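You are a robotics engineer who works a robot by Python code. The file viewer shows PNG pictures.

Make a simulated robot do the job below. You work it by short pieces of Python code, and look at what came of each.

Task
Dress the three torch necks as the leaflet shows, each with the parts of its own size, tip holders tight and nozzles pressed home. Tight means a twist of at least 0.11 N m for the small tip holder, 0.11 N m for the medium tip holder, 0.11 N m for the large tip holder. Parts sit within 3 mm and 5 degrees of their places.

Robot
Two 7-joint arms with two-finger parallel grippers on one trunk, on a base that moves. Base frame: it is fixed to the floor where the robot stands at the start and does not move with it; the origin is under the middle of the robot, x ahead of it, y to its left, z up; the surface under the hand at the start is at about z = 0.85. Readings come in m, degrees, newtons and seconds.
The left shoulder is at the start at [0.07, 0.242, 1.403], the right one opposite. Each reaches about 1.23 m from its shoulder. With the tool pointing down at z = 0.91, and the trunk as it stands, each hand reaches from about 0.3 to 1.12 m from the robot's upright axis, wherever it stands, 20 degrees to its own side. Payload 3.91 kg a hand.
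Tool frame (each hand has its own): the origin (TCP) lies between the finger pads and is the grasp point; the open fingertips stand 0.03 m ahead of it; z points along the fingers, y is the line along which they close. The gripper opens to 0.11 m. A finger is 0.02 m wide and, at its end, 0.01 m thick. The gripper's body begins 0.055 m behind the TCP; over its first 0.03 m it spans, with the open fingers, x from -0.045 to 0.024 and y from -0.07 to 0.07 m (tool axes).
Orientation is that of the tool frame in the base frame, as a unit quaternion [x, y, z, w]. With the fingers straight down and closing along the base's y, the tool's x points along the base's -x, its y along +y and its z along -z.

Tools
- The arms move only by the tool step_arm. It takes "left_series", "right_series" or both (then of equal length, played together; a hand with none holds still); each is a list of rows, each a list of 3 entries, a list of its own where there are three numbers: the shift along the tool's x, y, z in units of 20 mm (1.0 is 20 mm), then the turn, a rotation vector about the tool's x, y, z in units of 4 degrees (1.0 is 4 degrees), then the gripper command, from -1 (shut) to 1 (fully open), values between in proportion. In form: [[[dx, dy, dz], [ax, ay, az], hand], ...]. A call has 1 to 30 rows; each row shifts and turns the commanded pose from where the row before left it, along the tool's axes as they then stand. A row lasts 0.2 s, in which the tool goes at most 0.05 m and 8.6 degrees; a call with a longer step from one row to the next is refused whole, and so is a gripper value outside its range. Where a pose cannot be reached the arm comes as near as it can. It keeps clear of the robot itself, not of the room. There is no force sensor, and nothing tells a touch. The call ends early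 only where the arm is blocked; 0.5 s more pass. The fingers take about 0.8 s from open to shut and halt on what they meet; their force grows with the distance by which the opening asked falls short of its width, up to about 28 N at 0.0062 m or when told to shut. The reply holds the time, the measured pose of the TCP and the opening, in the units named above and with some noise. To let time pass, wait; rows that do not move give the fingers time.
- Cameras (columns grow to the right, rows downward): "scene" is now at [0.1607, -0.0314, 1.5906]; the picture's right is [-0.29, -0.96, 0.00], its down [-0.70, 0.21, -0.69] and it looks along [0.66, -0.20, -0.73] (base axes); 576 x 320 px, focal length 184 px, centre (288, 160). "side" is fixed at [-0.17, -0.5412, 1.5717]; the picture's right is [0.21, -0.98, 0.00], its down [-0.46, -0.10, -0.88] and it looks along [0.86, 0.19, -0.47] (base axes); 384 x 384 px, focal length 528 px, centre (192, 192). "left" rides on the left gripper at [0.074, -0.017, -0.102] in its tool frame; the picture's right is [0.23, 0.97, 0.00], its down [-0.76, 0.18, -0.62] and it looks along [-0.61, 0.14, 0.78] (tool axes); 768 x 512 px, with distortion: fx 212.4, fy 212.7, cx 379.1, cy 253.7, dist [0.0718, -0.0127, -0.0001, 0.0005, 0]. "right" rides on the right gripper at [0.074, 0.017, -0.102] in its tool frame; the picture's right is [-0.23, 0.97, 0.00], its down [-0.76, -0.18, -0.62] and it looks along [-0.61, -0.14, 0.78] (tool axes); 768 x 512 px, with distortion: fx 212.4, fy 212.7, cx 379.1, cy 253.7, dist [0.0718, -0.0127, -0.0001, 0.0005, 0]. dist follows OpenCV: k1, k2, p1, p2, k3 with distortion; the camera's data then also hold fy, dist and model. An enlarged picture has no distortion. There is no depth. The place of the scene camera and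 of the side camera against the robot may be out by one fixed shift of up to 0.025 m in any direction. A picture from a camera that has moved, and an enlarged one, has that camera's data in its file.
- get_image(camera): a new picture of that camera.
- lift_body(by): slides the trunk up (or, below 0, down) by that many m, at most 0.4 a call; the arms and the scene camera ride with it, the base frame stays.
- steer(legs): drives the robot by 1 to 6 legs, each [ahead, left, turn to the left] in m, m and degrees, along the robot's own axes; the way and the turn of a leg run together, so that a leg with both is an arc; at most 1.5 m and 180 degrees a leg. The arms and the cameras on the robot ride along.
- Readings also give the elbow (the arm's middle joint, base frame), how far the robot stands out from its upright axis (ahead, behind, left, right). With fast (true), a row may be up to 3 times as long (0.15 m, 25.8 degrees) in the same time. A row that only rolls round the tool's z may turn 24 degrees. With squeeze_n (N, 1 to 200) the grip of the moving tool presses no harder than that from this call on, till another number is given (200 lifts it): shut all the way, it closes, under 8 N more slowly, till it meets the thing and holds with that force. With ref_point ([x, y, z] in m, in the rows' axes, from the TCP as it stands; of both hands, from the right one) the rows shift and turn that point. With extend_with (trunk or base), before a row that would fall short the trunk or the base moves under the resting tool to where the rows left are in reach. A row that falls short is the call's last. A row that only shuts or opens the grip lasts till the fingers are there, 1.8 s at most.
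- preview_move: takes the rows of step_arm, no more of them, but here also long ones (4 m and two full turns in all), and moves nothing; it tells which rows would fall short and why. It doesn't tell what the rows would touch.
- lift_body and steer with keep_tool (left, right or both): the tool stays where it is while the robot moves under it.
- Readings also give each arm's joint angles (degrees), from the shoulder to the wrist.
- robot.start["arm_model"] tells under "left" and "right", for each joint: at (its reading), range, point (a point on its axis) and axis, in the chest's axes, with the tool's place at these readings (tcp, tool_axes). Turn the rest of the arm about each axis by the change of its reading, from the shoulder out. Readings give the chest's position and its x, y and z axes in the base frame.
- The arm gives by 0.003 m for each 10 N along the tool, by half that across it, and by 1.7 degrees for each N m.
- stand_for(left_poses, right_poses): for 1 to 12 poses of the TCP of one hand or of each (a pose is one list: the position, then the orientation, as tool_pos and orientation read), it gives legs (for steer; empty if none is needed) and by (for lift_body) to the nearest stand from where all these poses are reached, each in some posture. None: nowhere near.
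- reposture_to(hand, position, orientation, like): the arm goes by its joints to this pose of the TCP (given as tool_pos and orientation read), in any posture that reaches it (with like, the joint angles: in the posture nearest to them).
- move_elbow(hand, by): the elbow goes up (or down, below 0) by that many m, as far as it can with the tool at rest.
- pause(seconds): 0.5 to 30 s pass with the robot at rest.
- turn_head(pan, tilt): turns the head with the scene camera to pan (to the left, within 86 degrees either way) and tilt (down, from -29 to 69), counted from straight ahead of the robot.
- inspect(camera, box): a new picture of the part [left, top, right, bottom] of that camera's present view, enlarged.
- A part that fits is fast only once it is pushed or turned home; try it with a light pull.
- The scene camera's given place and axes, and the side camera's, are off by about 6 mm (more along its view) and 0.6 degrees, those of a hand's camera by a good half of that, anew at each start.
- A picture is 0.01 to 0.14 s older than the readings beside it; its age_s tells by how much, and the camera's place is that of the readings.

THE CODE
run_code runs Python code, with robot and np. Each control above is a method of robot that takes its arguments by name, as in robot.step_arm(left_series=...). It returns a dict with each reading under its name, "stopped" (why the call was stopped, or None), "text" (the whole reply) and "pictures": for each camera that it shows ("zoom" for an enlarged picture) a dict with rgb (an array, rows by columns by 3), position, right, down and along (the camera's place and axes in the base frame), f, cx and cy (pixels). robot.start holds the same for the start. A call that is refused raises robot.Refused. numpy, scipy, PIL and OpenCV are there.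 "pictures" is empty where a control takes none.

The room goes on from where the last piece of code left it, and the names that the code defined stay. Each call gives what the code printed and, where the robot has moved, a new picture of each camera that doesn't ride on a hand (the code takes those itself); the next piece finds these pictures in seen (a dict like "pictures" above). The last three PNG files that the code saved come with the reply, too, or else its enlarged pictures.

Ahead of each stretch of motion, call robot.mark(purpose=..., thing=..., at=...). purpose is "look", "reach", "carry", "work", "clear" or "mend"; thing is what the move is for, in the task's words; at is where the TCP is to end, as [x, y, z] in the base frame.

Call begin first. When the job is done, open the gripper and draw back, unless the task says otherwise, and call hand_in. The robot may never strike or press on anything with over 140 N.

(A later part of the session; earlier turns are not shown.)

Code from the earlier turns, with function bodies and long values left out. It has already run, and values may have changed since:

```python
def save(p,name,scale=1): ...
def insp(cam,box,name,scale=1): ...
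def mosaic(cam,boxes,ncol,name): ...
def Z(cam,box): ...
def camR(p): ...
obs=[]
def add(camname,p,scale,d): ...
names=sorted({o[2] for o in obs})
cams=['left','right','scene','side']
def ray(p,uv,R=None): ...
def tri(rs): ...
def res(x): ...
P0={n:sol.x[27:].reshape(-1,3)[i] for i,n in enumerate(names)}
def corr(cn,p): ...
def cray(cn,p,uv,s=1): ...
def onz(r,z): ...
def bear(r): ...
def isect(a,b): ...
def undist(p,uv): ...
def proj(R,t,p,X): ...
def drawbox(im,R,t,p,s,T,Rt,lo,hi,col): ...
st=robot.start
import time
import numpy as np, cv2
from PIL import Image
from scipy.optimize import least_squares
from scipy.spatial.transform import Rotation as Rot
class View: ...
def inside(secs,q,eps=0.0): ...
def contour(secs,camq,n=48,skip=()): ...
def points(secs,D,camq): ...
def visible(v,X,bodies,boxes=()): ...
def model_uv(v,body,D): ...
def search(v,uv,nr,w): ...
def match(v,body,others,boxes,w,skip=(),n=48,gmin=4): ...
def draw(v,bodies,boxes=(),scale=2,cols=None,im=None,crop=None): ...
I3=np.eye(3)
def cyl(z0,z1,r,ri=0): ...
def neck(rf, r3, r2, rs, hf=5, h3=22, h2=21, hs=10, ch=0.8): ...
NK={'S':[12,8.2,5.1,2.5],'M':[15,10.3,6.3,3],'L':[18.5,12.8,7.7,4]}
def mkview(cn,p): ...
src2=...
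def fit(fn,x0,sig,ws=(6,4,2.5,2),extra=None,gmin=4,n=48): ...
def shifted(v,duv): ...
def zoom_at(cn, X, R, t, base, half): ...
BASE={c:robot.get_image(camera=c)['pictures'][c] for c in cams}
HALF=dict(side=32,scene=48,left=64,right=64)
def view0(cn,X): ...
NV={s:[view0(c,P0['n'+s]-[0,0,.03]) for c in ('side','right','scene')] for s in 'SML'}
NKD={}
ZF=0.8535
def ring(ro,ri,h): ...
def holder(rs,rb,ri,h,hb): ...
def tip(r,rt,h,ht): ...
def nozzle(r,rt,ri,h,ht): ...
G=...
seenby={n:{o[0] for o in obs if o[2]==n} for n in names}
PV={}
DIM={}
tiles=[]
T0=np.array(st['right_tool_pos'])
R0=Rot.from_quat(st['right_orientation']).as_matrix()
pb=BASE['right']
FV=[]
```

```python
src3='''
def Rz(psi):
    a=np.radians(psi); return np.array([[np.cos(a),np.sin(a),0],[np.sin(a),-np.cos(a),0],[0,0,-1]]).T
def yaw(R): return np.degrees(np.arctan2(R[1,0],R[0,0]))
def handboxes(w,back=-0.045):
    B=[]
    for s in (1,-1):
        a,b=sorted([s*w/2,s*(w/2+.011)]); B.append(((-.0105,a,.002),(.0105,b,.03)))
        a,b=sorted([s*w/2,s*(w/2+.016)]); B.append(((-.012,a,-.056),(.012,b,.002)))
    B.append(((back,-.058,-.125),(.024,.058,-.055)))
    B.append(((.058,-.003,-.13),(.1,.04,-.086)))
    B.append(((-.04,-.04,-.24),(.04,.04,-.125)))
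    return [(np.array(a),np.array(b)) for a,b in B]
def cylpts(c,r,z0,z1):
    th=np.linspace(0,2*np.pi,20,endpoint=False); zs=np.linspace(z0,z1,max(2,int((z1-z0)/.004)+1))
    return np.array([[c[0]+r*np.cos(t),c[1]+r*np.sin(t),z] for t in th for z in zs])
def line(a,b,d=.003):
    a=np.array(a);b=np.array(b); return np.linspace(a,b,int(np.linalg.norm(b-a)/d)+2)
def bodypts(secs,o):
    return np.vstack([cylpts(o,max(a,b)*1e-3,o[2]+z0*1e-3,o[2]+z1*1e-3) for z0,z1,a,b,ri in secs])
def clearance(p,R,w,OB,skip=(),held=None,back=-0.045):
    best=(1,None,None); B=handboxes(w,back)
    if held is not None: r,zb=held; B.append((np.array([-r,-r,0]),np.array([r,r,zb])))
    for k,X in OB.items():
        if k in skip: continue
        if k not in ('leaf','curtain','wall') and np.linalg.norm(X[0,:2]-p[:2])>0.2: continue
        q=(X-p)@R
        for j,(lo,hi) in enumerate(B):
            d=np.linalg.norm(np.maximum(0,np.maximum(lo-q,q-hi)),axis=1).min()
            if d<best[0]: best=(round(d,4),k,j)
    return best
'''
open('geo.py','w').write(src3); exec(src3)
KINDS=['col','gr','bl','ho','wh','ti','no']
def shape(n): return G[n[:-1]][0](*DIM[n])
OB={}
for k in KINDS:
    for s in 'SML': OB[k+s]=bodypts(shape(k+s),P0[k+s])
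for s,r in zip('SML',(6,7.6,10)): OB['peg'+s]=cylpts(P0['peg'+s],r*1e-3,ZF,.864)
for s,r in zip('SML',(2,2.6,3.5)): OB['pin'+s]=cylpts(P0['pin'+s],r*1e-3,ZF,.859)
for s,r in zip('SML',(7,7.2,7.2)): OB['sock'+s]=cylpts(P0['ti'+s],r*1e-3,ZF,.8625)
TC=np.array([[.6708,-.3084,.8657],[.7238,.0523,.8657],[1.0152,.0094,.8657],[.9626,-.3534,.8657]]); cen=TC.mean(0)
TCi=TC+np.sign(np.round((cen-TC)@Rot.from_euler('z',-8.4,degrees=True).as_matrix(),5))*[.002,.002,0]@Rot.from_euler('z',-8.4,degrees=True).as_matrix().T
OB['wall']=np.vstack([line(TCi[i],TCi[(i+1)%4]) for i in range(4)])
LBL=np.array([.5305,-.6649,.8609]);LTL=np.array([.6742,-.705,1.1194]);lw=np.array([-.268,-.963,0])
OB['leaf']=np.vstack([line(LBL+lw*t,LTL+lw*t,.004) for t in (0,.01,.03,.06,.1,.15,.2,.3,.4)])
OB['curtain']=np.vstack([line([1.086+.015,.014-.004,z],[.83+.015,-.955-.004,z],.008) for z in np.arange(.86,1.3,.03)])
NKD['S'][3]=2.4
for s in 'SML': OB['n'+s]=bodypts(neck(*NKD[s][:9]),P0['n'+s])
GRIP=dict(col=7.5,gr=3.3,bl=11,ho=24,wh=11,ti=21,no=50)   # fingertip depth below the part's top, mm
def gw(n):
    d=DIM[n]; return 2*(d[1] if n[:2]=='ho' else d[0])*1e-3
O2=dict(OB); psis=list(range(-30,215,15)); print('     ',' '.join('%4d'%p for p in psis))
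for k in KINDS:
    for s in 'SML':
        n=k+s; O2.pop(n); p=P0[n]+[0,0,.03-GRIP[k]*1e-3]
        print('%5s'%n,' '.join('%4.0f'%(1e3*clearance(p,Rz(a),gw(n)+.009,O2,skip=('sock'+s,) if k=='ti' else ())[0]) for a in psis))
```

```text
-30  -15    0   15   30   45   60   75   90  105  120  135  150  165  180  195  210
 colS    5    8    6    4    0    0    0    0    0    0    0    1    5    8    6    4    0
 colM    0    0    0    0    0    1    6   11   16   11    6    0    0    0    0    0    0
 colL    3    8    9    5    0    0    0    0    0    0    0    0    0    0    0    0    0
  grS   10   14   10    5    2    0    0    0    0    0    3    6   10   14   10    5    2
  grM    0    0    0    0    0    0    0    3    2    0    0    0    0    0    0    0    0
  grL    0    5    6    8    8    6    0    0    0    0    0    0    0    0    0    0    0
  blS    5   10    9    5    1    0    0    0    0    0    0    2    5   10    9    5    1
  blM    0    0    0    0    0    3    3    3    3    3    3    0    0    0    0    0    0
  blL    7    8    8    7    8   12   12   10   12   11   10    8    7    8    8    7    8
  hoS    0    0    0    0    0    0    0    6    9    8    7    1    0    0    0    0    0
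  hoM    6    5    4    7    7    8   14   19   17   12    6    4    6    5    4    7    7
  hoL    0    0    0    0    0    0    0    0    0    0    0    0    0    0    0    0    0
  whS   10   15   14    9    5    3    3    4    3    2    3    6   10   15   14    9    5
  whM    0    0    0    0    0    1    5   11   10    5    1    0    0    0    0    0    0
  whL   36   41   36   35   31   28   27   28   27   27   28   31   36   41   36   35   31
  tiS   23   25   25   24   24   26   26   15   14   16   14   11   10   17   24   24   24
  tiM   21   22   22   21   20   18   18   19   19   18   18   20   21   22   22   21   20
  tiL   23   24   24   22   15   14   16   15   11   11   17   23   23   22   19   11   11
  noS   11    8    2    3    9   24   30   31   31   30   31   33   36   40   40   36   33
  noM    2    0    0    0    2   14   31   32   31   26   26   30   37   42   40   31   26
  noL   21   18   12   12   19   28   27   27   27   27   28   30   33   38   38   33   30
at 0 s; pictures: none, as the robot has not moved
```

```python
src4='''
a13,t38=np.radians(13),np.radians(38.5)
MR=np.array([[-np.sin(a13),np.cos(a13),0],[-np.cos(t38)*np.cos(a13),-np.cos(t38)*np.sin(a13),-np.sin(t38)],[-np.sin(t38)*np.cos(a13),-np.sin(t38)*np.sin(a13),np.cos(t38)]]).T
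MT=np.array([.074,.017,-.102])
def toolpose(p):
    R=camR(p)@MR.T; return np.array(p['position'])-R@MT,R
def gcmd(w): return float(np.clip(w/0.055-1,-1,1))
def rows_from(poses,start=None):
    p,R=(CMD['p'],CMD['R']) if start is None else start; rows=[]
    for q,Q,g in poses:
        rows.append([[float(x) for x in R.T@(q-p)/0.02],[float(x) for x in np.degrees(Rot.from_matrix(R.T@Q).as_rotvec())/4],float(g)]); p,R=q,Q
    return rows
def play(poses,**kw):
    for i in range(0,len(poses),30):
        ch=poses[i:i+30]; r=robot.step_arm(right_series=rows_from(ch),**kw); LOG.append((ch[-1],{k:v for k,v in r.items() if k!='pictures'}))
        CMD['p'],CMD['R'],CMD['g']=ch[-1]; CMD['r']=r
        if r['stopped']:
            print('STOPPED',r['text']); CMD['p']=np.array(r['right_tool_pos']); CMD['R']=Rot.from_quat(r['right_orientation']).as_matrix(); raise RuntimeError('stopped')
    return r
def status():
    r=CMD['r']; p=robot.get_image(camera='right')['pictures']['right']; T,R=toolpose(p)
    print('t=%.1f'%r['clock'],'cmd',CMD['p'],'psi %.1f'%yaw(CMD['R']),'| read-cmd',np.round((np.array(r['right_tool_pos'])-CMD['p'])*1e3,2),'cam-cmd',np.round((T-CMD['p'])*1e3,2),'rot',np.round(np.degrees(Rot.from_matrix(R@CMD['R'].T).as_rotvec()),2),'w',r['right_gripper_width'])
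    print('   joints',r['right_joint angles'],'elbow',r['right_elbow'],'chest',r['chest position'])
    return p
def blend(pts,rad):
    out=[pts[0]]
    for i in range(1,len(pts)-1):
        a,b,c=pts[i-1],pts[i],pts[i+1]; la,lc=np.linalg.norm(b-a),np.linalg.norm(c-b)
        if la<1e-6 or lc<1e-6: out.append(b); continue
        ra,rc=rad[i-1]; A=b+(a-b)/la*min(ra,la); C=b+(c-b)/lc*min(rc,lc)
        out+=[(1-t)**2*A+2*t*(1-t)*b+t*t*C for t in np.linspace(0,1,25)]
    out.append(pts[-1]); return np.array(out)
def path(p1,psi1,zs=None,up0=0.0,up1=0.0,g1=None,vmax=.042,acc=.012,start=None,dpsi=None):
    """U-shaped path: straight up by up0, over at height zs, straight down the last up1"""
    p0,R0,g0=(CMD['p'],CMD['R'],CMD['g']) if start is None else start; p1=np.array(p1,float); g1=g0 if g1 is None else g1
    L=np.linalg.norm((p1-p0)[:2])
    if zs is None: C=np.array([p0,p1])
    else:
        a=np.r_[p0[:2],max(zs,p0[2])]; b=np.r_[p1[:2],zs]; ha=a[2]-p0[2]-up0; hb=zs-p1[2]-up1
        C=blend([p0,a,b,p1],[(max(ha,1e-4),min(L/2,max(2.5*ha,.01))),(min(L/2,max(2.5*hb,.01)),max(hb,1e-4))])
    S=np.r_[0,np.cumsum(np.linalg.norm(np.diff(C,axis=0),axis=1))]
    ps0=yaw(R0); d=(psi1-ps0) if dpsi is None else dpsi
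    if dpsi is None:
        u0=(ps0+130)%360-130; d=psi1-u0
    tilt=Rot.from_matrix(R0@Rz(ps0).T).as_rotvec()
    s=np.linspace(0,S[-1],400); P=np.c_[[np.interp(s,S,C[:,i]) for i in range(3)]].T
    u=np.clip((s-up0)/max(S[-1]-up0-up1,1e-9),0,1) if zs is not None else s/max(S[-1],1e-9)
    e=np.clip(np.minimum(u,1-u)/.15,0,1)+1e-9*(S[-1]<1e-9); F=np.cumsum(e); F=(F-F[0])/max(F[-1]-F[0],1e-12)
    ds=s[1]-s[0]
    vl=np.minimum(vmax,7.8/np.maximum(np.abs(np.gradient(F*d,ds)),1e-6))
    v=np.minimum(vl,np.minimum(np.sqrt(2*acc*(s+ds/2)),np.sqrt(2*acc*(S[-1]-s+ds/2))))
    t=np.r_[0,np.cumsum(2*ds/(v[1:]+v[:-1]))]; N=max(1,int(np.ceil(t[-1]))); out=[]
    for k in range(1,N+1):
        tt=t[-1]*k/N; q=np.array([np.interp(tt,t,P[:,i]) for i in range(3)]); f=np.interp(tt,t,F)
        out.append((q,Rot.from_rotvec(tilt*(1-f)).as_matrix()@Rz(ps0+d*f),g1 if f>0.02 or zs is None else g0))
    out[-1]=(p1,Rz(ps0+d),g1)
    return out
def check(poses,w,skip=(),held=None,back=-0.045):
    best=(1,); p,R=CMD['p'],CMD['R']
    for i,(q,Q,g) in enumerate(poses):
        for f in (.34,.67,1):
            Ri=Rot.from_rotvec(f*Rot.from_matrix(Q@R.T).as_rotvec()).as_matrix()@R
            c=clearance(p+(q-p)*f,Ri,w if w is not None else (g+1)*.055,OB,skip,held,back)
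            if c[0]<best[0]: best=c+(i,)
        p,R=q,Q
    return best
def preview(poses):
    return robot.preview_move(right_series=rows_from(poses[:30]))['text']
'''
open('mot.py','w').write(src4); exec(src4)
LOG=[]; CMD=dict(p=T0.copy(),R=Rz(180),g=1.0)
print(toolpose(pb),T0)
hov=P0['colS']+[0,0,.03+.022]
ps=path(hov,170,zs=1.02,up1=.02,g1=gcmd(gw('colS')+.01))
print(len(ps),check(ps,None)); print(np.array([np.r_[p,yaw(R),g] for p,R,g in ps])); print(preview(ps))
for n,psi,z in [('nL',75,.94),('nL',150,.99),('nL',-10,.99),('nS',165,.94),('noL',165,.92),('hoS',90,.885),('blM',90,.89),('colL',-5,.885),('whM',80,.89)]:
    print(n,psi,preview([(np.r_[P0[n][:2],1.1],Rz(100),0),(np.r_[P0[n][:2],z],Rz(psi),0)]))
```

```text
(array([ 0.6216, -0.4028,  1.2422]), array([[-1.    ,  0.0026,  0.0005],
       [ 0.0026,  1.    ,  0.0009],
       [-0.0005,  0.0009, -1.    ]])) [ 0.6209 -0.4033  1.2421]
13 (np.float64(0.0176), 'whS', 0, 12)
[[  0.6235  -0.3981   1.2356 179.9764   1.    ]
 [  0.6293  -0.3863   1.2211 179.7697  -0.3851]
 [  0.6384  -0.3679   1.1986 179.0275  -0.3851]
 [  0.65    -0.3444   1.1695 177.8001  -0.3851]
 [  0.6619  -0.3203   1.1399 176.5486  -0.3851]
 [  0.6738  -0.2962   1.1103 175.2971  -0.3851]
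 [  0.6855  -0.2725   1.0803 174.0456  -0.3851]
 [  0.6957  -0.2519   1.0477 172.794   -0.3851]
 [  0.7036  -0.236    1.012  171.5425  -0.3851]
 [  0.7084  -0.2262   0.9744 170.4063  -0.3851]
 [  0.7099  -0.223    0.9442 170.0169  -0.3851]
 [  0.71    -0.2229   0.9246 170.      -0.3851]
 [  0.71    -0.2229   0.9159 170.      -0.3851]]
right hand would fall short: row 10, 11, 12, 13 (row 10: joint 1, 2 at its end (1 is at the shoulder); short by 0.037 m and 1.0 degrees; another posture of the arm reaches the last pose; with extend_with the robot looks for a place from which the rows are in reach)
nL 75 every row is in reach
nL 150 every row is in reach
nL -10 every row is in reach
nS 165 every row is in reach
noL 165 right hand would fall short: row 1, 2 (row 1: joint 1, 2 at its end (1 is at the shoulder); short by 0.196 m and 31.0 degrees; another posture of the arm reaches the last pose; with extend_with the robot looks for a place from which the rows are in reach)
hoS 90 right hand would fall short: row 1, 2 (row 1: joint 1, 2 at its end (1 is at the shoulder); short by 0.047 m and 10.0 degrees; another posture of the arm reaches the last pose; with extend_with the robot looks for a place from which the rows are in reach)
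blM 90 right hand would fall short: row 1, 2 (row 1: joint 1, 2 at its end (1 is at the shoulder); short by 0.228 m and 34.0 degrees; another posture of the arm reaches the last pose; with extend_with the robot looks for a place from which the rows are in reach)
colL -5 right hand would fall short: row 1, 2 (row 1: joint 1, 2 at its end (1 is at the shoulder); short by 0.033 m and 8.0 degrees; another posture of the arm reaches the last pose; with extend_with the robot looks for a place from which the rows are in reach)
whM 80 right hand would fall short: row 1, 2 (row 1: joint 1, 2 at its end (1 is at the shoulder); short by 0.176 m and 29.0 degrees; another posture of the arm reaches the last pose; with extend_with the robot looks for a place from which the rows are in reach)
at 0 s; pictures: scene, side
```

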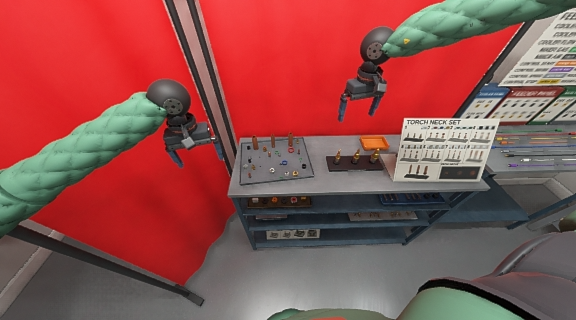

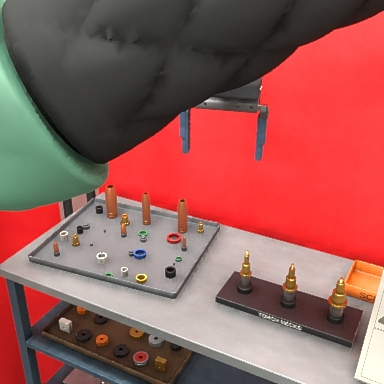

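```python
AM=st['arm_model']['right']; Q0=np.array(AM['at']); LIM=np.array(AM['range'])
CH=np.array(st['chest position']); CA=np.array(st['chest axes']).T
def fk(q,ch=None):
    ch=CH if ch is None else ch
    R=np.eye(3); t=np.zeros(3); pts=[]
    for i in range(7):
        a=np.array(AM['axis'][i]); a/=np.linalg.norm(a); c=np.array(AM['point'][i]); pts.append(R@c+t)
        Ri=Rot.from_rotvec(a*np.radians(q[i]-Q0[i])).as_matrix(); t=t+R@(c-Ri@c); R=R@Ri
    return ch+CA@(R@np.array(AM['tcp'])+t),CA@R@np.array(AM['tool_axes']).T,ch+np.array(pts)@CA.T
print(fk(Q0))
def ik(p,R,q0,ez=None,ch=None):
    def f(q):
        P,Q,pts=fk(q,ch); r=[(P-p)*1000,Rot.from_matrix(Q@R.T).as_rotvec()*300,(q-q0)*.002]
        if ez is not None: r.append([(pts[3,2]-ez)*100])
        return np.concatenate(r)
    s=least_squares(f,np.clip(q0,LIM[:,0]+1,LIM[:,1]-1),bounds=(LIM[:,0],LIM[:,1])); return s.x,np.linalg.norm(s.fun[:6])
for n,psi,z in [('colS',165,.885),('nL',75,.94),('nS',120,.94),('noL',165,.92),('hoS',90,.885),('whM',80,.89)]:
    q=Q0.copy(); print(n)
    for ez in (1.6,1.5,1.4,1.3,1.2,1.1):
        q,e=ik(np.r_[P0[n][:2],z],Rz(psi),q,ez); print('  ',ez,np.round(q),round(e,2),fk(q)[2][3])
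```

```text
(array([ 0.6109, -0.4008,  1.2479]), array([[-1.    , -0.0003,  0.0075],
       [-0.0004,  1.    , -0.    ],
       [-0.0075,  0.    , -1.    ]]), array([[ 0.0699, -0.1559,  1.4028],
       [ 0.0699, -0.2426,  1.4028],
       [ 0.1155, -0.3784,  1.4788],
       [ 0.2575, -0.688 ,  1.6482],
       [ 0.3892, -0.6112,  1.5879],
       [ 0.6094, -0.4008,  1.4379],
       [ 0.6099, -0.4008,  1.3829]]))
colS
   1.6 [ -66.  147.   24.  111.  -87.   29. -101.] 99.91 [ 0.5055 -0.5246  1.5595]
   1.5 [ -66.  147.   24.  111.  -87.   29. -101.] 99.91 [ 0.5055 -0.5246  1.5595]
   1.4 [ -66.  147.   24.  111.  -87.   29. -101.] 99.91 [ 0.5055 -0.5246  1.5595]
   1.3 [ -66.  147.   24.  111.  -87.   29. -101.] 99.91 [ 0.5055 -0.5247  1.5595]
   1.2 [ -66.  147.   24.  111.  -87.   29. -101.] 99.91 [ 0.5055 -0.5247  1.5595]
   1.1 [ -66.  147.   24.  111.  -87.   29. -101.] 99.91 [ 0.5055 -0.5247  1.5595]
nL
   1.6 [-61. 147. -12.  94. -12.  20. -99.] 0.12 [ 0.4812 -0.5438  1.5871]
   1.5 [-63. 120.  17.  94. -75.  41. -57.] 0.0 [ 0.3358 -0.7049  1.5   ]
   1.4 [-66. 116.  24.  94. -80.  46. -55.] 0.63 [ 0.311  -0.723   1.4731]
   1.3 [-66. 116.  24.  94. -80.  46. -55.] 1.48 [ 0.3092 -0.724   1.4723]
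   1.2 [-66. 115.  25.  95. -81.  46. -55.] 2.32 [ 0.3074 -0.725   1.4716]
   1.1 [-66. 115.  25.  95. -81.  46. -55.] 3.16 [ 0.3057 -0.726   1.4709]
nS
   1.6 [-64. 147.   8.  99. -58.  26. -91.] 0.27 [ 0.4954 -0.5327  1.5722]
   1.5 [-66. 139.  17.  99. -72.  34. -84.] 0.32 [ 0.4628 -0.5904  1.539 ]
   1.4 [-66. 139.  18.  99. -72.  34. -84.] 1.13 [ 0.4612 -0.5924  1.5383]
   1.3 [-66. 138.  18. 100. -73.  34. -83.] 1.93 [ 0.4596 -0.5944  1.5377]
   1.2 [-66. 138.  18. 100. -73.  34. -83.] 2.72 [ 0.4581 -0.5964  1.537 ]
   1.1 [-66. 138.  18. 100. -73.  35. -83.] 3.51 [ 0.4566 -0.5983  1.5364]
noL
   1.6 [ -66.  147.   37.   99.  -75.   33. -113.] 261.05 [ 0.5075 -0.5183  1.5653]
   1.5 [ -66.  147.   37.   99.  -75.   33. -113.] 261.05 [ 0.5075 -0.5183  1.5653]
   1.4 [ -66.  147.   37.   99.  -75.   33. -113.] 261.05 [ 0.5075 -0.5183  1.5653]
   1.3 [ -66.  147.   37.   99.  -75.   33. -113.] 261.05 [ 0.5075 -0.5183  1.5653]
   1.2 [ -66.  147.   37.   99.  -75.   33. -113.] 261.05 [ 0.5075 -0.5183  1.5653]
   1.1 [ -66.  147.   37.   99.  -75.   33. -113.] 261.05 [ 0.5075 -0.5183  1.5653]
hoS
   1.6 [-66. 147.  23.  92. -62.  30. -56.] 168.38 [ 0.5054 -0.525   1.5593]
   1.5 [-66. 147.  23.  92. -62.  30. -56.] 168.38 [ 0.5054 -0.525   1.5593]
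   1.4 [-66. 147.  23.  92. -62.  30. -56.] 168.38 [ 0.5054 -0.525   1.5593]
   1.3 [-66. 147.  23.  92. -62.  30. -56.] 168.38 [ 0.5054 -0.525   1.5593]
   1.2 [-66. 147.  23.  92. -62.  30. -56.] 168.38 [ 0.5054 -0.525   1.5593]
   1.1 [-66. 147.  23.  92. -62.  30. -56.] 168.38 [ 0.5054 -0.525   1.5593]
whM
   1.6 [-66. 147.  38. 110. -84.  32. -13.] 262.77 [ 0.5075 -0.5181  1.5656]
   1.5 [-66. 147.  38. 110. -84.  32. -13.] 262.77 [ 0.5075 -0.5181  1.5656]
   1.4 [-66. 147.  38. 110. -84.  32. -13.] 262.77 [ 0.5075 -0.5181  1.5655]
   1.3 [-66. 147.  38. 110. -84.  32. -13.] 262.77 [ 0.5075 -0.5181  1.5655]
   1.2 [-66. 147.  38. 110. -84.  32. -13.] 262.77 [ 0.5075 -0.5181  1.5655]
   1.1 [-66. 147.  38. 110. -84.  32. -13.] 262.77 [ 0.5075 -0.5181  1.5655]
at 0 s; pictures: none, as the robot has not moved
```

```python
rng=np.random.default_rng(0); sols=[]
tgt=np.r_[P0['colS'][:2],1.0]
for i in range(40):
    q,e=ik(tgt,Rz(165),rng.uniform(LIM[:,0],LIM[:,1]),1.4)
    if e<0.5 and not any(np.abs(q-s).max()<10 for s in sols): sols.append(q); print(np.round(q),fk(q)[2][3])
```

```text
[  92.   46. -117.  108.   83.  -66.   78.] [ 0.4698 -0.6086  1.4   ]
[  92.   46. -117.  108.  -97.   66. -102.] [ 0.4698 -0.6086  1.4   ]
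at 0 s; pictures: none, as the robot has not moved
```

```python
qs=np.array([92,46,-117,108,-97,66,-102.])
for n,psi,z in [('colS',165,.885),('nL',75,.94),('nS',120,.94),('nS',120,1.06),('noL',165,.92),('hoS',90,.885),('whM',80,.89)]:
    q=qs.copy(); print(n,psi)
    for ez in (1.5,1.4,1.3,1.2,1.1):
        q,e=ik(np.r_[P0[n][:2],z],Rz(psi),q,ez); print('  ',ez,np.round(q),round(e,2),fk(q)[2][3])
```

```text
colS 165
   1.5 [ 101.   29. -147.  101.  -88.   38.  -99.] 0.25 [ 0.5488 -0.4882  1.468 ]
   1.4 [  93.   38. -132.  101.  -96.   50. -100.] 0.0 [ 0.5161 -0.5506  1.4   ]
   1.3 [  77.   45. -109.  101. -106.   64. -103.] 0.0 [ 0.4663 -0.5978  1.3   ]
   1.2 [  59.   46.  -85.  101. -115.   77. -108.] 0.0 [ 0.4154 -0.6078  1.2   ]
   1.1 [  42.   42.  -61.  101. -124.   90. -115.] 0.0 [ 0.3635 -0.5832  1.1   ]
nL 75
   1.5 [ 109.   68. -147.   94.  -84.   50.  -54.] 0.21 [ 0.2905 -0.736   1.4455]
   1.4 [  96.   73. -129.   94.  -91.   57.  -54.] 0.0 [ 0.2603 -0.7502  1.4   ]
   1.3 [  50.   75.  -71.   94. -102.   71.  -55.] 0.0 [ 0.2107 -0.7559  1.3   ]
   1.2 [  20.   67.  -31.   94. -112.   84.  -59.] 0.0 [ 0.1798 -0.7332  1.2   ]
   1.1 [  11.   55.  -10.   94. -124.   96.  -66.] 0.0 [ 0.1679 -0.6815  1.1   ]
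nS 120
   1.5 [ 107.   51. -147.   99.  -84.   46.  -80.] 0.13 [ 0.4165 -0.6529  1.4761]
   1.4 [  94.   59. -126.   99.  -94.   58.  -80.] 0.0 [ 0.3716 -0.693   1.4   ]
   1.3 [  68.   64.  -91.   99. -104.   71.  -82.] 0.0 [ 0.3237 -0.7105  1.3   ]
   1.2 [  43.   60.  -58.   99. -113.   84.  -86.] 0.0 [ 0.2859 -0.6966  1.2   ]
   1.1 [  27.   51.  -32.   99. -124.   96.  -93.] 0.0 [ 0.2582 -0.651   1.1   ]
nS 120
   1.5 [ 114.   59. -140.  105.  -84.   60.  -81.] 0.0 [ 0.3564 -0.6925  1.5   ]
   1.4 [  92.   66. -110.  105.  -94.   73.  -81.] 0.0 [ 0.3233 -0.7218  1.4   ]
   1.3 [  63.   66.  -73.  105. -102.   85.  -82.] 0.0 [ 0.2993 -0.7229  1.3   ]
   1.2 [  41.   60.  -43.  105. -111.   97.  -86.] 0.0 [ 0.2837 -0.6976  1.2   ]
   1.1 [  29.   49.  -22.  105. -122.  110.  -92.] 0.0 [ 0.2781 -0.6412  1.1   ]
noL 165
   1.5 [  95.    4. -147.   56.  -46.   49. -132.] 1.06 [ 0.6116 -0.259   1.4155]
   1.4 [  93.    6. -141.   56.  -53.   52. -129.] 0.0 [ 0.6109 -0.2776  1.4   ]
   1.3 [  80.   15. -108.   56.  -86.   67. -123.] 0.0 [ 0.5919 -0.347   1.3   ]
   1.2 [  67.   16.  -79.   56. -111.   81. -125.] 0.0 [ 0.5603 -0.3536  1.2   ]
   1.1 [  53.    9.  -46.   56. -140.   94. -135.] 0.0 [ 0.5162 -0.2979  1.1   ]
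hoS 90
   1.5 [  94.   22. -147.   63.  -53.   45.  -67.] 0.92 [ 0.5793 -0.428   1.4098]
   1.4 [  93.   24. -143.   63.  -57.   47.  -65.] 0.0 [ 0.5753 -0.4388  1.4   ]
   1.3 [  79.   33. -110.   63.  -87.   63.  -59.] 0.0 [ 0.5321 -0.5067  1.3   ]
   1.2 [  64.   34.  -79.   63. -108.   77.  -61.] 0.0 [ 0.4936 -0.5133  1.2   ]
   1.1 [  49.   27.  -47.   63. -131.   90.  -68.] 0.0 [ 0.4592 -0.4678  1.1   ]
whM 80
   1.5 [  99.    2. -147.   77.  -59.   39.  -25.] 0.47 [ 0.6097 -0.2438  1.4536]
   1.4 [  92.   10. -133.   77.  -75.   49.  -19.] 0.0 [ 0.6082 -0.3069  1.4   ]
   1.3 [  80.   17. -112.   77.  -94.   64.  -17.] 0.0 [ 0.5867 -0.3701  1.3   ]
   1.2 [  67.   20.  -90.   77. -109.   78.  -20.] 0.0 [ 0.5506 -0.3899  1.2   ]
   1.1 [  53.   17.  -68.   77. -126.   90.  -27.] 0.0 [ 0.5012 -0.3699  1.1   ]
at 0 s; pictures: none, as the robot has not moved
```

```python
tg=np.array([.675,-.285,1.16])
q1,e=ik(tg,Rz(170),qs,1.36); print(np.round(q1),e)
for t in np.linspace(0,1,11):
    P,Q,pts=fk(Q0+(q1-Q0)*t); print(round(t,1),P,'z-axis',np.round(Q[:,2],2),'elbow',pts[3],'wrist',pts[5])
```

```text
[  82.   59.  -86.  117.  -95.   89. -112.] 3.4162685069556777e-05
0.0 [ 0.6109 -0.4008  1.2479] z-axis [ 0.01 -0.   -1.  ] elbow [ 0.2575 -0.688   1.6482] wrist [ 0.6094 -0.4008  1.4379]
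0.1 [ 0.5925 -0.4765  1.2558] z-axis [ 0.04  0.   -1.  ] elbow [ 0.1884 -0.7226  1.6252] wrist [ 0.5857 -0.4765  1.4457]
0.2 [ 0.5709 -0.5288  1.2463] z-axis [ 0.05  0.03 -1.  ] elbow [ 0.1342 -0.7498  1.583 ] wrist [ 0.5615 -0.5343  1.4361]
0.3 [ 0.5551 -0.5556  1.2228] z-axis [ 0.05  0.08 -1.  ] elbow [ 0.1003 -0.7693  1.5276] wrist [ 0.5449 -0.5703  1.412 ]
0.4 [ 0.5504 -0.5571  1.192 ] z-axis [ 0.05  0.14 -0.99] elbow [ 0.0896 -0.7806  1.4665] wrist [ 0.5412 -0.5828  1.3801]
0.5 [ 0.5586 -0.5358  1.1618] z-axis [ 0.03  0.19 -0.98] elbow [ 0.1024 -0.7837  1.4075] wrist [ 0.552  -0.5718  1.3482]
0.6 [ 0.5773 -0.4964  1.1387] z-axis [ 0.01  0.22 -0.97] elbow [ 0.1367 -0.7787  1.3584] wrist [ 0.5748 -0.5391  1.3238]
0.7 [ 0.6023 -0.4449  1.1268] z-axis [-0.01  0.23 -0.97] elbow [ 0.1879 -0.766   1.3255] wrist [ 0.6044 -0.4886  1.3117]
0.8 [ 0.6288 -0.388   1.1274] z-axis [-0.03  0.2  -0.98] elbow [ 0.25   -0.7461  1.3136] wrist [ 0.6343 -0.4253  1.3136]
0.9 [ 0.6535 -0.3326  1.1391] z-axis [-0.03  0.12 -0.99] elbow [ 0.3156 -0.7195  1.325 ] wrist [ 0.6589 -0.3552  1.3277]
1.0 [ 0.675 -0.285  1.16 ] z-axis [-0. -0. -1.] elbow [ 0.3771 -0.6872  1.36  ] wrist [ 0.675 -0.285  1.35 ]
at 0 s; pictures: none, as the robot has not moved
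```

```python
robot.mark(purpose='reach',thing='yellow collar of the small neck',at=[float(x) for x in P0['colS']+[0,0,.0225]])
r=robot.reposture_to(hand='right',position=[float(x) for x in tg],orientation=[float(x) for x in Rot.from_matrix(Rz(170)).as_quat()],like=[float(x) for x in q1])
print(r['text']); CMD.update(p=tg.copy(),R=Rz(170),r=r)
pb1=status(); save(pb1,'a.png',1.5)
```

```text
clock: 8.7
left_tool_pos: [0.6256, 0.1307, 1.1755]
left_orientation: [0.0, 1.0, 0.001, -0.001]
left_gripper_width: 0.1101
left_joint angles: [62.2, 42.3, -61.7, 123.7, 76.9, -108.0, 74.1]
left_elbow: [0.4532, 0.5821, 1.2249]
right_tool_pos: [0.6754, -0.2851, 1.1599]
right_orientation: [0.088, 0.996, 0.004, -0.002]
right_gripper_width: 0.11
right_joint angles: [79.3, 59.7, -82.7, 118.5, -95.9, 90.3, -111.6]
right_elbow: [0.3691, -0.6908, 1.3539]
trunk travel left (down, up): [-0.848, 0.092]
robot x, y, heading: [0.0013, 0.0018, -0.2]
stands out: [0.732, 0.27, 0.674, 0.777]
chest position: [0.012, -0.0018, 1.404]
chest axes: [[1.0, 0.0, -0.0089], [0.0, 1.0, 0.0011], [0.0089, -0.0011, 1.0]]
head pan, tilt: [-16.6, 46.0]
t=8.7 cmd [ 0.675 -0.285  1.16 ] psi 170.0 | read-cmd [ 0.4 -0.1 -0.1] cam-cmd [ 0.05 -0.19  0.37] rot [ 0.39  0.03 -0.24] w 0.11
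   joints [79.3, 59.7, -82.7, 118.5, -95.9, 90.3, -111.6] elbow [0.3691, -0.6908, 1.3539] chest [0.012, -0.0018, 1.404]
at 9 s; pictures: scene, side, a.png
```

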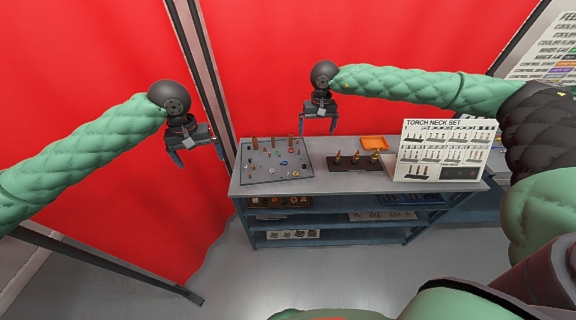

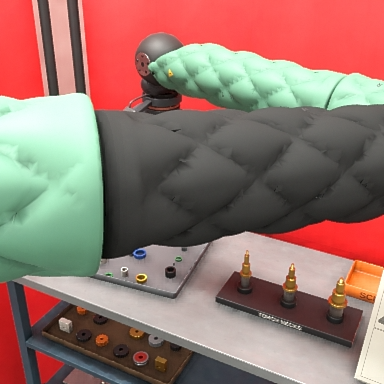

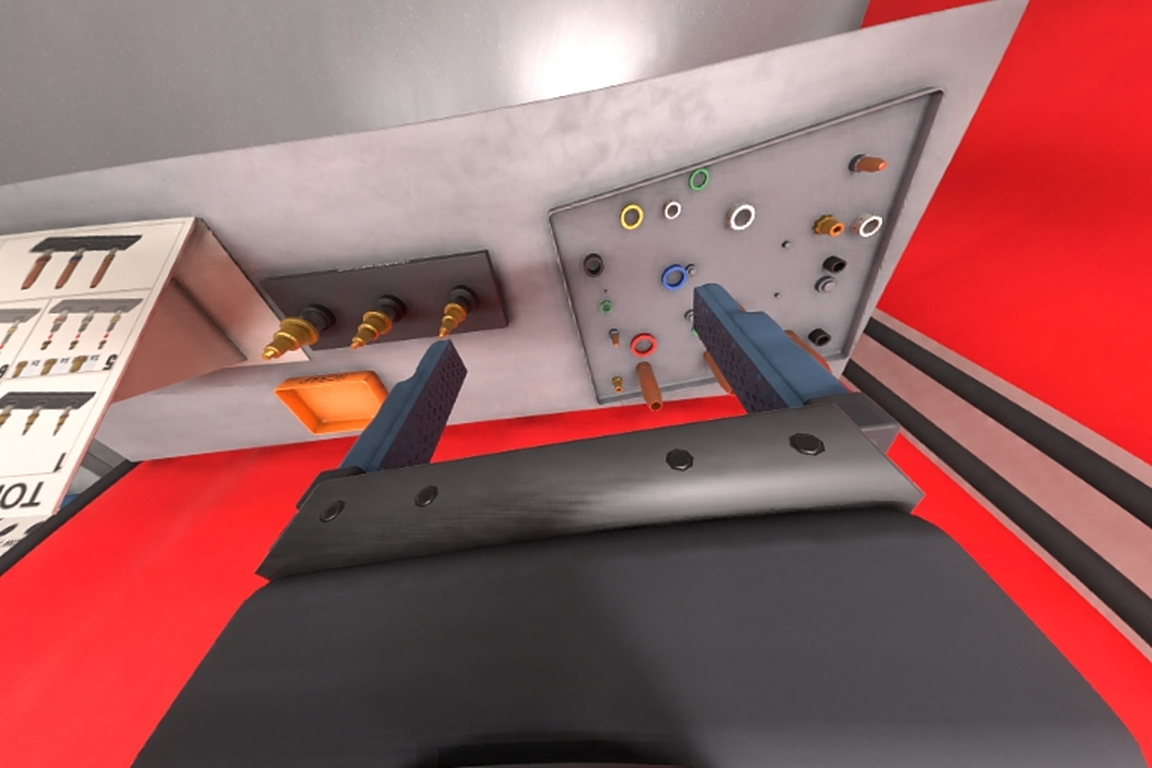

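```python
src5='''
HE=np.zeros(6)   # camera correction in the camera frame: shift, rotvec
def hcam(p,he=None):
    he=HE if he is None else he; R=camR(p); return R@Rot.from_rotvec(he[3:]).as_matrix(),np.array(p['position'])+R@he[:3]
def hview(p): return View(p,*hcam(p))
def hzoom(X,base,half=64):
    R,t=hcam(base); return hview(zoom_at('right',X,R,t,base,half))
def hboxes(base,w):
    T,R=toolpose(base); B=[]
    for s in (1,-1):
        a,b=sorted([s*(w/2-.0003),s*(w/2+.0115)]); B.append((T,R,np.array((-.0112,a,.002)),np.array((.0112,b,.031))))
        a,b=sorted([s*(w/2-.0003),s*(w/2+.016)]); B.append((T,R,np.array((-.012,a,-.056)),np.array((.012,b,.003))))
    B.append((T,R,np.array((-.024,-.058,-.125)),np.array((.024,.058,-.054))))
    return B
def skipfor(n): return ((0,0),(0,1),(0,4),(0,5)) if n[:2]=='ho' else ((0,0),) if n[:2]=='ti' else ()
def shp(n): return neck(*NKD[n[1]][:9]) if len(n)==2 else shape(n)
def body(n,o=None,R=None): return (shp(n),POS[n] if o is None else o,I3 if R is None else R)
def others(n,X):
    return [body(k) for k in POS if k!=n and k not in HELD and np.linalg.norm((POS[k]-X)[:2])<.09]
def measure(v,n,X,boxes,oth=None,R=None,ws=(12,7,4,2.5,2),srange=.002,skip=None):
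    d=X-v.t; d/=np.linalg.norm(d); e1=np.cross(d,[0,0,1.]); e1/=np.linalg.norm(e1); e2=np.cross(d,e1); E=np.array([e1,e2,d])
    oth=others(n,X) if oth is None else oth; sk=skipfor(n) if skip is None else skip
    fn=lambda x:[(v,body(n,X+x@E,R),oth,boxes,sk)]
    x,info=fit(fn,[0,0,0],[.003,.003,srange],ws=ws); info['dr']=round(x[2]*1e3,1); return X+x@E,info
def seen_ok(base,X,boxes):
    R,t=hcam(base); q=(X-t)@R
    if q[2]<.05 or abs(q[0]/q[2])>1.35 or abs(q[1]/q[2])>.95: return False
    s=np.linspace(0.02,1,200)[:,None]; Q=t+(X-t)*s
    for T,Rb,lo,hi in boxes:
        q=(Q-T)@Rb
        if ((q>lo-.002)&(q<hi+.002)).all(1).any(): return False
    return True
def station(base,w,which=None,maxd=.55,verbose=True):
    bx=hboxes(base,w); S=dict(base={k:base[k] for k in ('position','right','down','along')},obs={},views={})
    for n in (which or POS):
        if n in HELD or n in PLACED: continue
        X=POS[n]
        if np.linalg.norm(X-base['position'])>maxd or not seen_ok(base,X,bx): continue
        hh=-shp(n)[0][0]*1e-3
        v=hzoom(X-[0,0,hh/2],base,64 if hh/np.linalg.norm(X-base['position'])<.25 else 85)
        Y,info=measure(v,n,X,bx)
        q=(Y-v.t)@v.R; ok=info['inl']>.7 and info['n']>45
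        if verbose: print(' ',n,np.round((Y-X)*1e3,1),info,'' if ok else 'BAD')
        S['views'][n]=(v,Y)
        if ok: S['obs'][n]=q/np.linalg.norm(q)
    ST.append(S); return S
def solve(sp=.0003,sr=.0005,verbose=True):
    global HE,ZF
    ns=list(POS0); m=len(ST)
    def rs(x):
        he=x[:6]; X=dict(zip(ns,x[9:9+3*len(ns)].reshape(-1,3))); E=x[9+3*len(ns):].reshape(m,6); r=[he[:3]/.003,he[3:]/.006,x[7:9]/.001,(E/([sp]*3+[sr]*3)).ravel()]
        for S,e in zip(ST,E):
            R,t=hcam(S['base'],he); R=Rot.from_rotvec(e[3:]).as_matrix()@R; t=t+e[:3]
            if S['obs']:
                q=(np.array([X[n] for n in S['obs']])-t)@R; q/=np.linalg.norm(q,axis=1)[:,None]
                r.append(((q-np.array(list(S['obs'].values())))/.0004).ravel())
        for n in ns:
            r.append((X[n]-P0[n])/.004)
            if n[:-1] in HT: r.append([(X[n][2]-x[6]-x[7]*(X[n][0]-.83)-x[8]*(X[n][1]+.15)-HT[n[:-1]]*1e-3)/.0003])
        r.append([(X['nS'][2]-X['nM'][2])/.0003,(X['nL'][2]-X['nM'][2])/.0003])
        for f in EXTRA: r.append(f(he))
        return np.concatenate(r)
    x0=np.r_[HE,ZF,0,0,np.concatenate([POS0[n] for n in ns]),np.zeros(6*m)]
    s=least_squares(rs,x0,x_scale=1e-3,loss='soft_l1',f_scale=2); x=s.x; HE=x[:6].copy(); ZF=x[6]
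    for i,n in enumerate(ns):
        POS0[n]=x[9+3*i:12+3*i].copy()
        if n not in PLACED and n not in HELD: POS[n]=POS0[n].copy()
    E=x[9+3*len(ns):].reshape(m,6)
    for S,e in zip(ST,E): S['e']=e
    sd=np.sqrt(np.diag(np.linalg.inv(s.jac.T@s.jac)))
    if verbose: print('HE',np.round(HE*1e3,2),'+-',np.round(sd[:6]*1e3,2),'ZF %.4f +- %.4f'%(ZF,sd[6]),x[7:9],'rms %.2f'%np.sqrt(np.mean(s.fun**2)),'last e',np.round(E[-1]*1e3,2))
    return E
'''
open('cal.py','w').write(src5); exec(src5)
POS={n:P0[n].copy() for n in P0 if n[:3] not in('peg','pin')}; POS0={n:v.copy() for n,v in POS.items()}
HELD=set(); PLACED=set(); ST=[]; EXTRA=[]
HT=dict(col=9.05,gr=4.05,bl=16.1,wh=16.0)
# initial HE from first bundle
Rc,tc=corr('right',pb); HE=np.r_[camR(pb).T@(tc-pb['position']),Rot.from_matrix(camR(pb).T@Rc).as_rotvec()]; print(HE)
# station 0 from the start views
S=dict(base={k:pb[k] for k in ('position','right','down','along')},obs={},views={})
for n,vs in list(PV.items())+[('n'+s,NV[s]) for s in 'SML']:
    for v in vs:
        if np.allclose(v.p['position'],pb['position']):
            v=hview(v.p); Y,info=measure(v,n,POS[n],hboxes(pb,.11),ws=(4,3,2)); q=(Y-v.t)@v.R
            if info['inl']>.7: S['obs'][n]=q/np.linalg.norm(q)
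ST.append(S); print(list(S['obs']))
t0=time.time(); station(pb1,.11,maxd=.65); solve(); print(time.time()-t0)
Image.new('RGB',(8,8)).save('a.png')
```

```text
[-0.0006 -0.0007 -0.0018 -0.003   0.0017 -0.0025]
['colS', 'colL', 'grS', 'grM', 'blS', 'blM', 'blL', 'whS', 'whM', 'whL', 'hoS', 'hoM', 'tiS', 'tiM', 'noM', 'nS', 'nM', 'nL']
  blL [-0.9  1.7  1.3] {'n': 163, 'med': 0.27, 'inl': 0.75, 'dr': np.float64(-1.6)} 
  blM [-0.6  1.   1.6] {'n': 147, 'med': 0.14, 'inl': 0.91, 'dr': np.float64(-1.0)} 
  blS [-0.9  1.3  1.9] {'n': 146, 'med': 0.12, 'inl': 0.96, 'dr': np.float64(-1.3)} 
  colL [-0.8  1.2  1.2] {'n': 153, 'med': 0.08, 'inl': 0.99, 'dr': np.float64(-1.5)} 
  colM [-0.9  1.3  0.8] {'n': 153, 'med': 0.18, 'inl': 0.87, 'dr': np.float64(-1.0)} 
  colS [-0.8  1.2  0.9] {'n': 150, 'med': 0.09, 'inl': 0.98, 'dr': np.float64(-1.0)} 
  grM [-0.8  1.8 -0.7] {'n': 148, 'med': 0.34, 'inl': 0.73, 'dr': np.float64(1.0)} 
  grS [-0.6  1.2  1. ] {'n': 150, 'med': 0.2, 'inl': 0.89, 'dr': np.float64(-1.3)} 
  hoM [-0.7  1.1  1.2] {'n': 148, 'med': 0.18, 'inl': 0.98, 'dr': np.float64(-0.7)} 
  hoS [-0.4  1.1  0.6] {'n': 152, 'med': 0.18, 'inl': 0.92, 'dr': np.float64(-0.9)} 
  nL [-1.1 -0.1  1. ] {'n': 343, 'med': 0.33, 'inl': 0.89, 'dr': np.float64(-0.7)} 
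  nM [-1.8  0.4  1.7] {'n': 343, 'med': 0.33, 'inl': 0.89, 'dr': np.float64(-1.8)} 
  tiM [-0.5  1.4  1. ] {'n': 88, 'med': 0.25, 'inl': 0.92, 'dr': np.float64(-0.2)} 
  tiS [ 0.3  1.2 -0.1] {'n': 88, 'med': 0.17, 'inl': 0.99, 'dr': np.float64(0.2)} 
  whL [-0.4  1.5  1.1] {'n': 161, 'med': 0.13, 'inl': 0.99, 'dr': np.float64(-0.6)} 
  whM [-0.5  1.3  1.5] {'n': 151, 'med': 0.1, 'inl': 0.97, 'dr': np.float64(-0.7)} 
  whS [-0.5  1.3  1.5] {'n': 154, 'med': 0.12, 'inl': 0.92, 'dr': np.float64(-1.3)} 
HE [-2.64  0.42  1.74  0.34  7.22 -2.81] +- [1.48 1.47 1.52 3.09 2.56 2.88] ZF 0.8541 +- 0.0009 [-0.     -0.0001] rms 0.19 last e [ 0.21 -0.17 -0.1  -0.33 -0.03  0.07]
36.38214683532715
at 9 s; pictures: a.png
```

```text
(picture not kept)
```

```python
hov=POS['colS']+[0,0,.03+.02]
ps=path(hov,170,zs=1.02,up1=.02,g1=gcmd(gw('colS')+.01))
print(len(ps),check(ps,None),preview(ps))
r=play(ps); pb2=status(); save(pb2,'a.png',1.5)
S=station(pb2,r['right_gripper_width'],maxd=.42); solve()
```

```text
10 (np.float64(0.015), 'whS', 0, 9) every row is in reach
t=11.8 cmd [ 0.7105 -0.2227  0.9131] psi 170.0 | read-cmd [-0.35 -1.72 -0.23] cam-cmd [ 0.86 -0.14 -0.57] rot [ 0.13  0.06 -0.21] w 0.0337
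   joints [66.5, 47.9, -91.7, 104.5, -110.8, 75.5, -110.5] elbow [0.4259, -0.6178, 1.2451] chest [0.012, -0.0007, 1.3993]
  blS [0.3 0.2 0.1] {'n': 144, 'med': 0.29, 'inl': 0.81, 'dr': np.float64(0.3)} 
  colS [0. 0. 0.] {'n': 1, 'med': 0.0, 'inl': 1.0, 'dr': np.float64(0.0)} BAD
  grM [ 0.7  0.5 -0.3] {'n': 133, 'med': 0.48, 'inl': 0.78, 'dr': np.float64(0.7)} 
  whL [ 0.6  0.4 -0.1] {'n': 155, 'med': 0.18, 'inl': 0.98, 'dr': np.float64(0.6)} 
  whS [ 0.8  0.4 -0.5] {'n': 158, 'med': 0.2, 'inl': 0.98, 'dr': np.float64(0.8)} 
HE [-3.16 -0.01  1.54 -0.56  7.97 -2.18] +- [1.12 0.98 1.08 1.84 1.98 2.69] ZF 0.8541 +- 0.0009 [ 0.     -0.0001] rms 0.20 last e [-0.06 -0.05 -0.02 -0.04  0.05 -0.04]
at 12 s; pictures: scene, side, a.png
```

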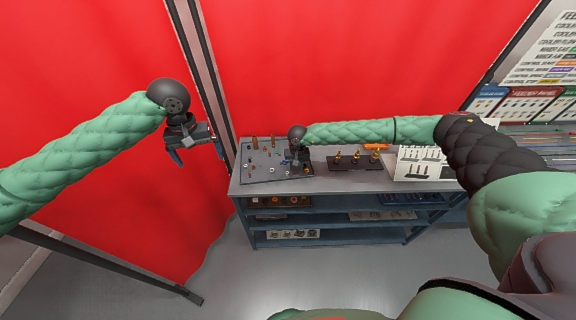

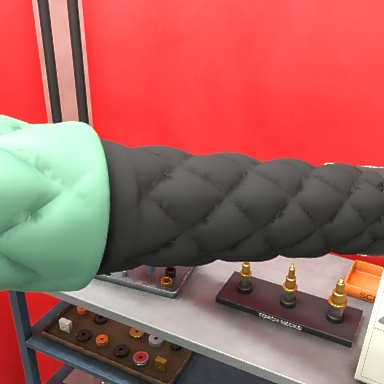

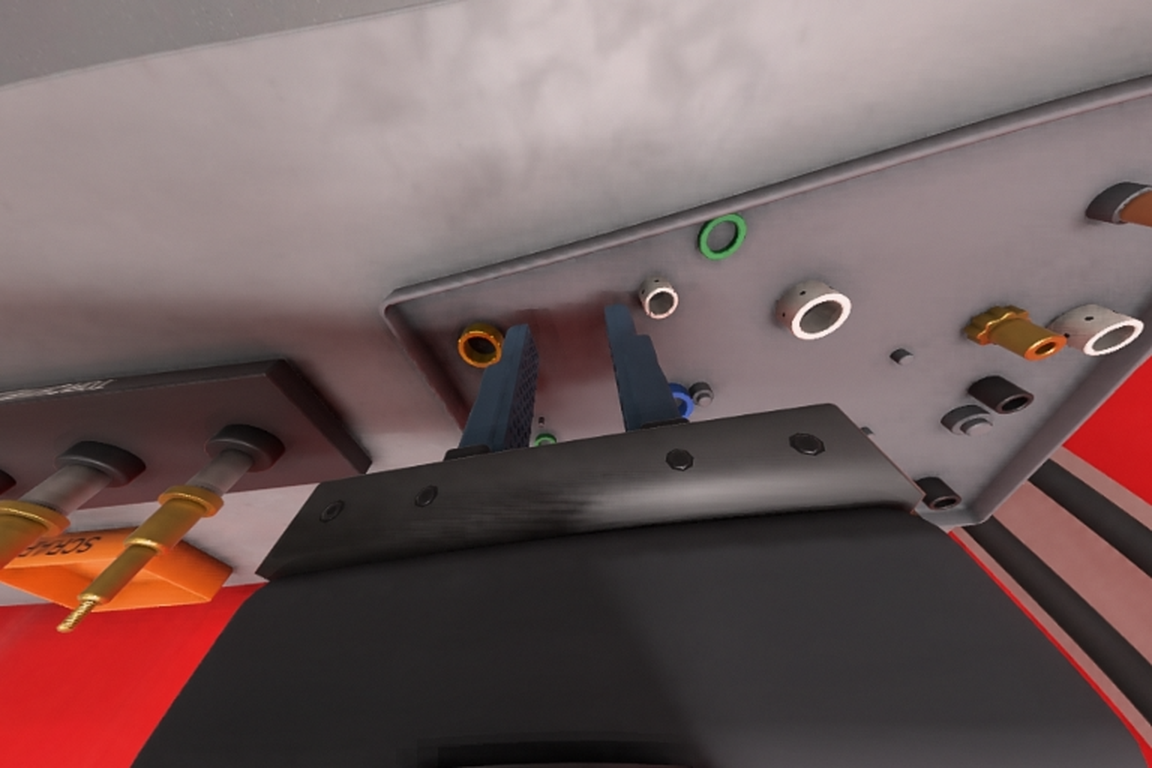

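```python
p=Z('right',[270,170,470,303]); save(p,'a.png',1.5)
v=hview(p)
p2=Z('scene',[232,130,322,190]); save(p2,'b.png',2)
p3=Z('side',[100,235,200,310]); save(p3,'c.png',2)
vb=hview(dict(pb2)); uv=undist(pb2,(481/1.5,345/1.5)); print(onz(vb.ray(uv),.863))
print(r['text'])
```

```text
[ 0.7104 -0.2764  0.863 ]
clock: 11.8
left_tool_pos: [0.6253, 0.1313, 1.1754]
left_orientation: [0.0, 1.0, 0.001, -0.001]
left_gripper_width: 0.1101
left_joint angles: [62.4, 42.2, -61.5, 123.6, 77.3, -108.3, 74.2]
left_elbow: [0.4542, 0.583, 1.2209]
right_tool_pos: [0.7102, -0.2244, 0.9129]
right_orientation: [0.088, 0.996, 0.001, -0.001]
right_gripper_width: 0.0337
right_joint angles: [66.5, 47.9, -91.7, 104.5, -110.8, 75.5, -110.5]
right_elbow: [0.4259, -0.6178, 1.2451]
right joints allow a turn about the tool's z of: [320.0, -60.0]
trunk travel left (down, up): [-0.848, 0.092]
robot x, y, heading: [0.0013, 0.0018, -0.2]
stands out: [0.772, 0.27, 0.674, 0.703]
chest position: [0.012, -0.0007, 1.3993]
chest axes: [[1.0, 0.0, -0.0082], [0.0, 1.0, 0.0006], [0.0082, -0.0006, 1.0]]
head pan, tilt: [-16.6, 46.0]
at 12 s; pictures: a.png, b.png, c.png
```

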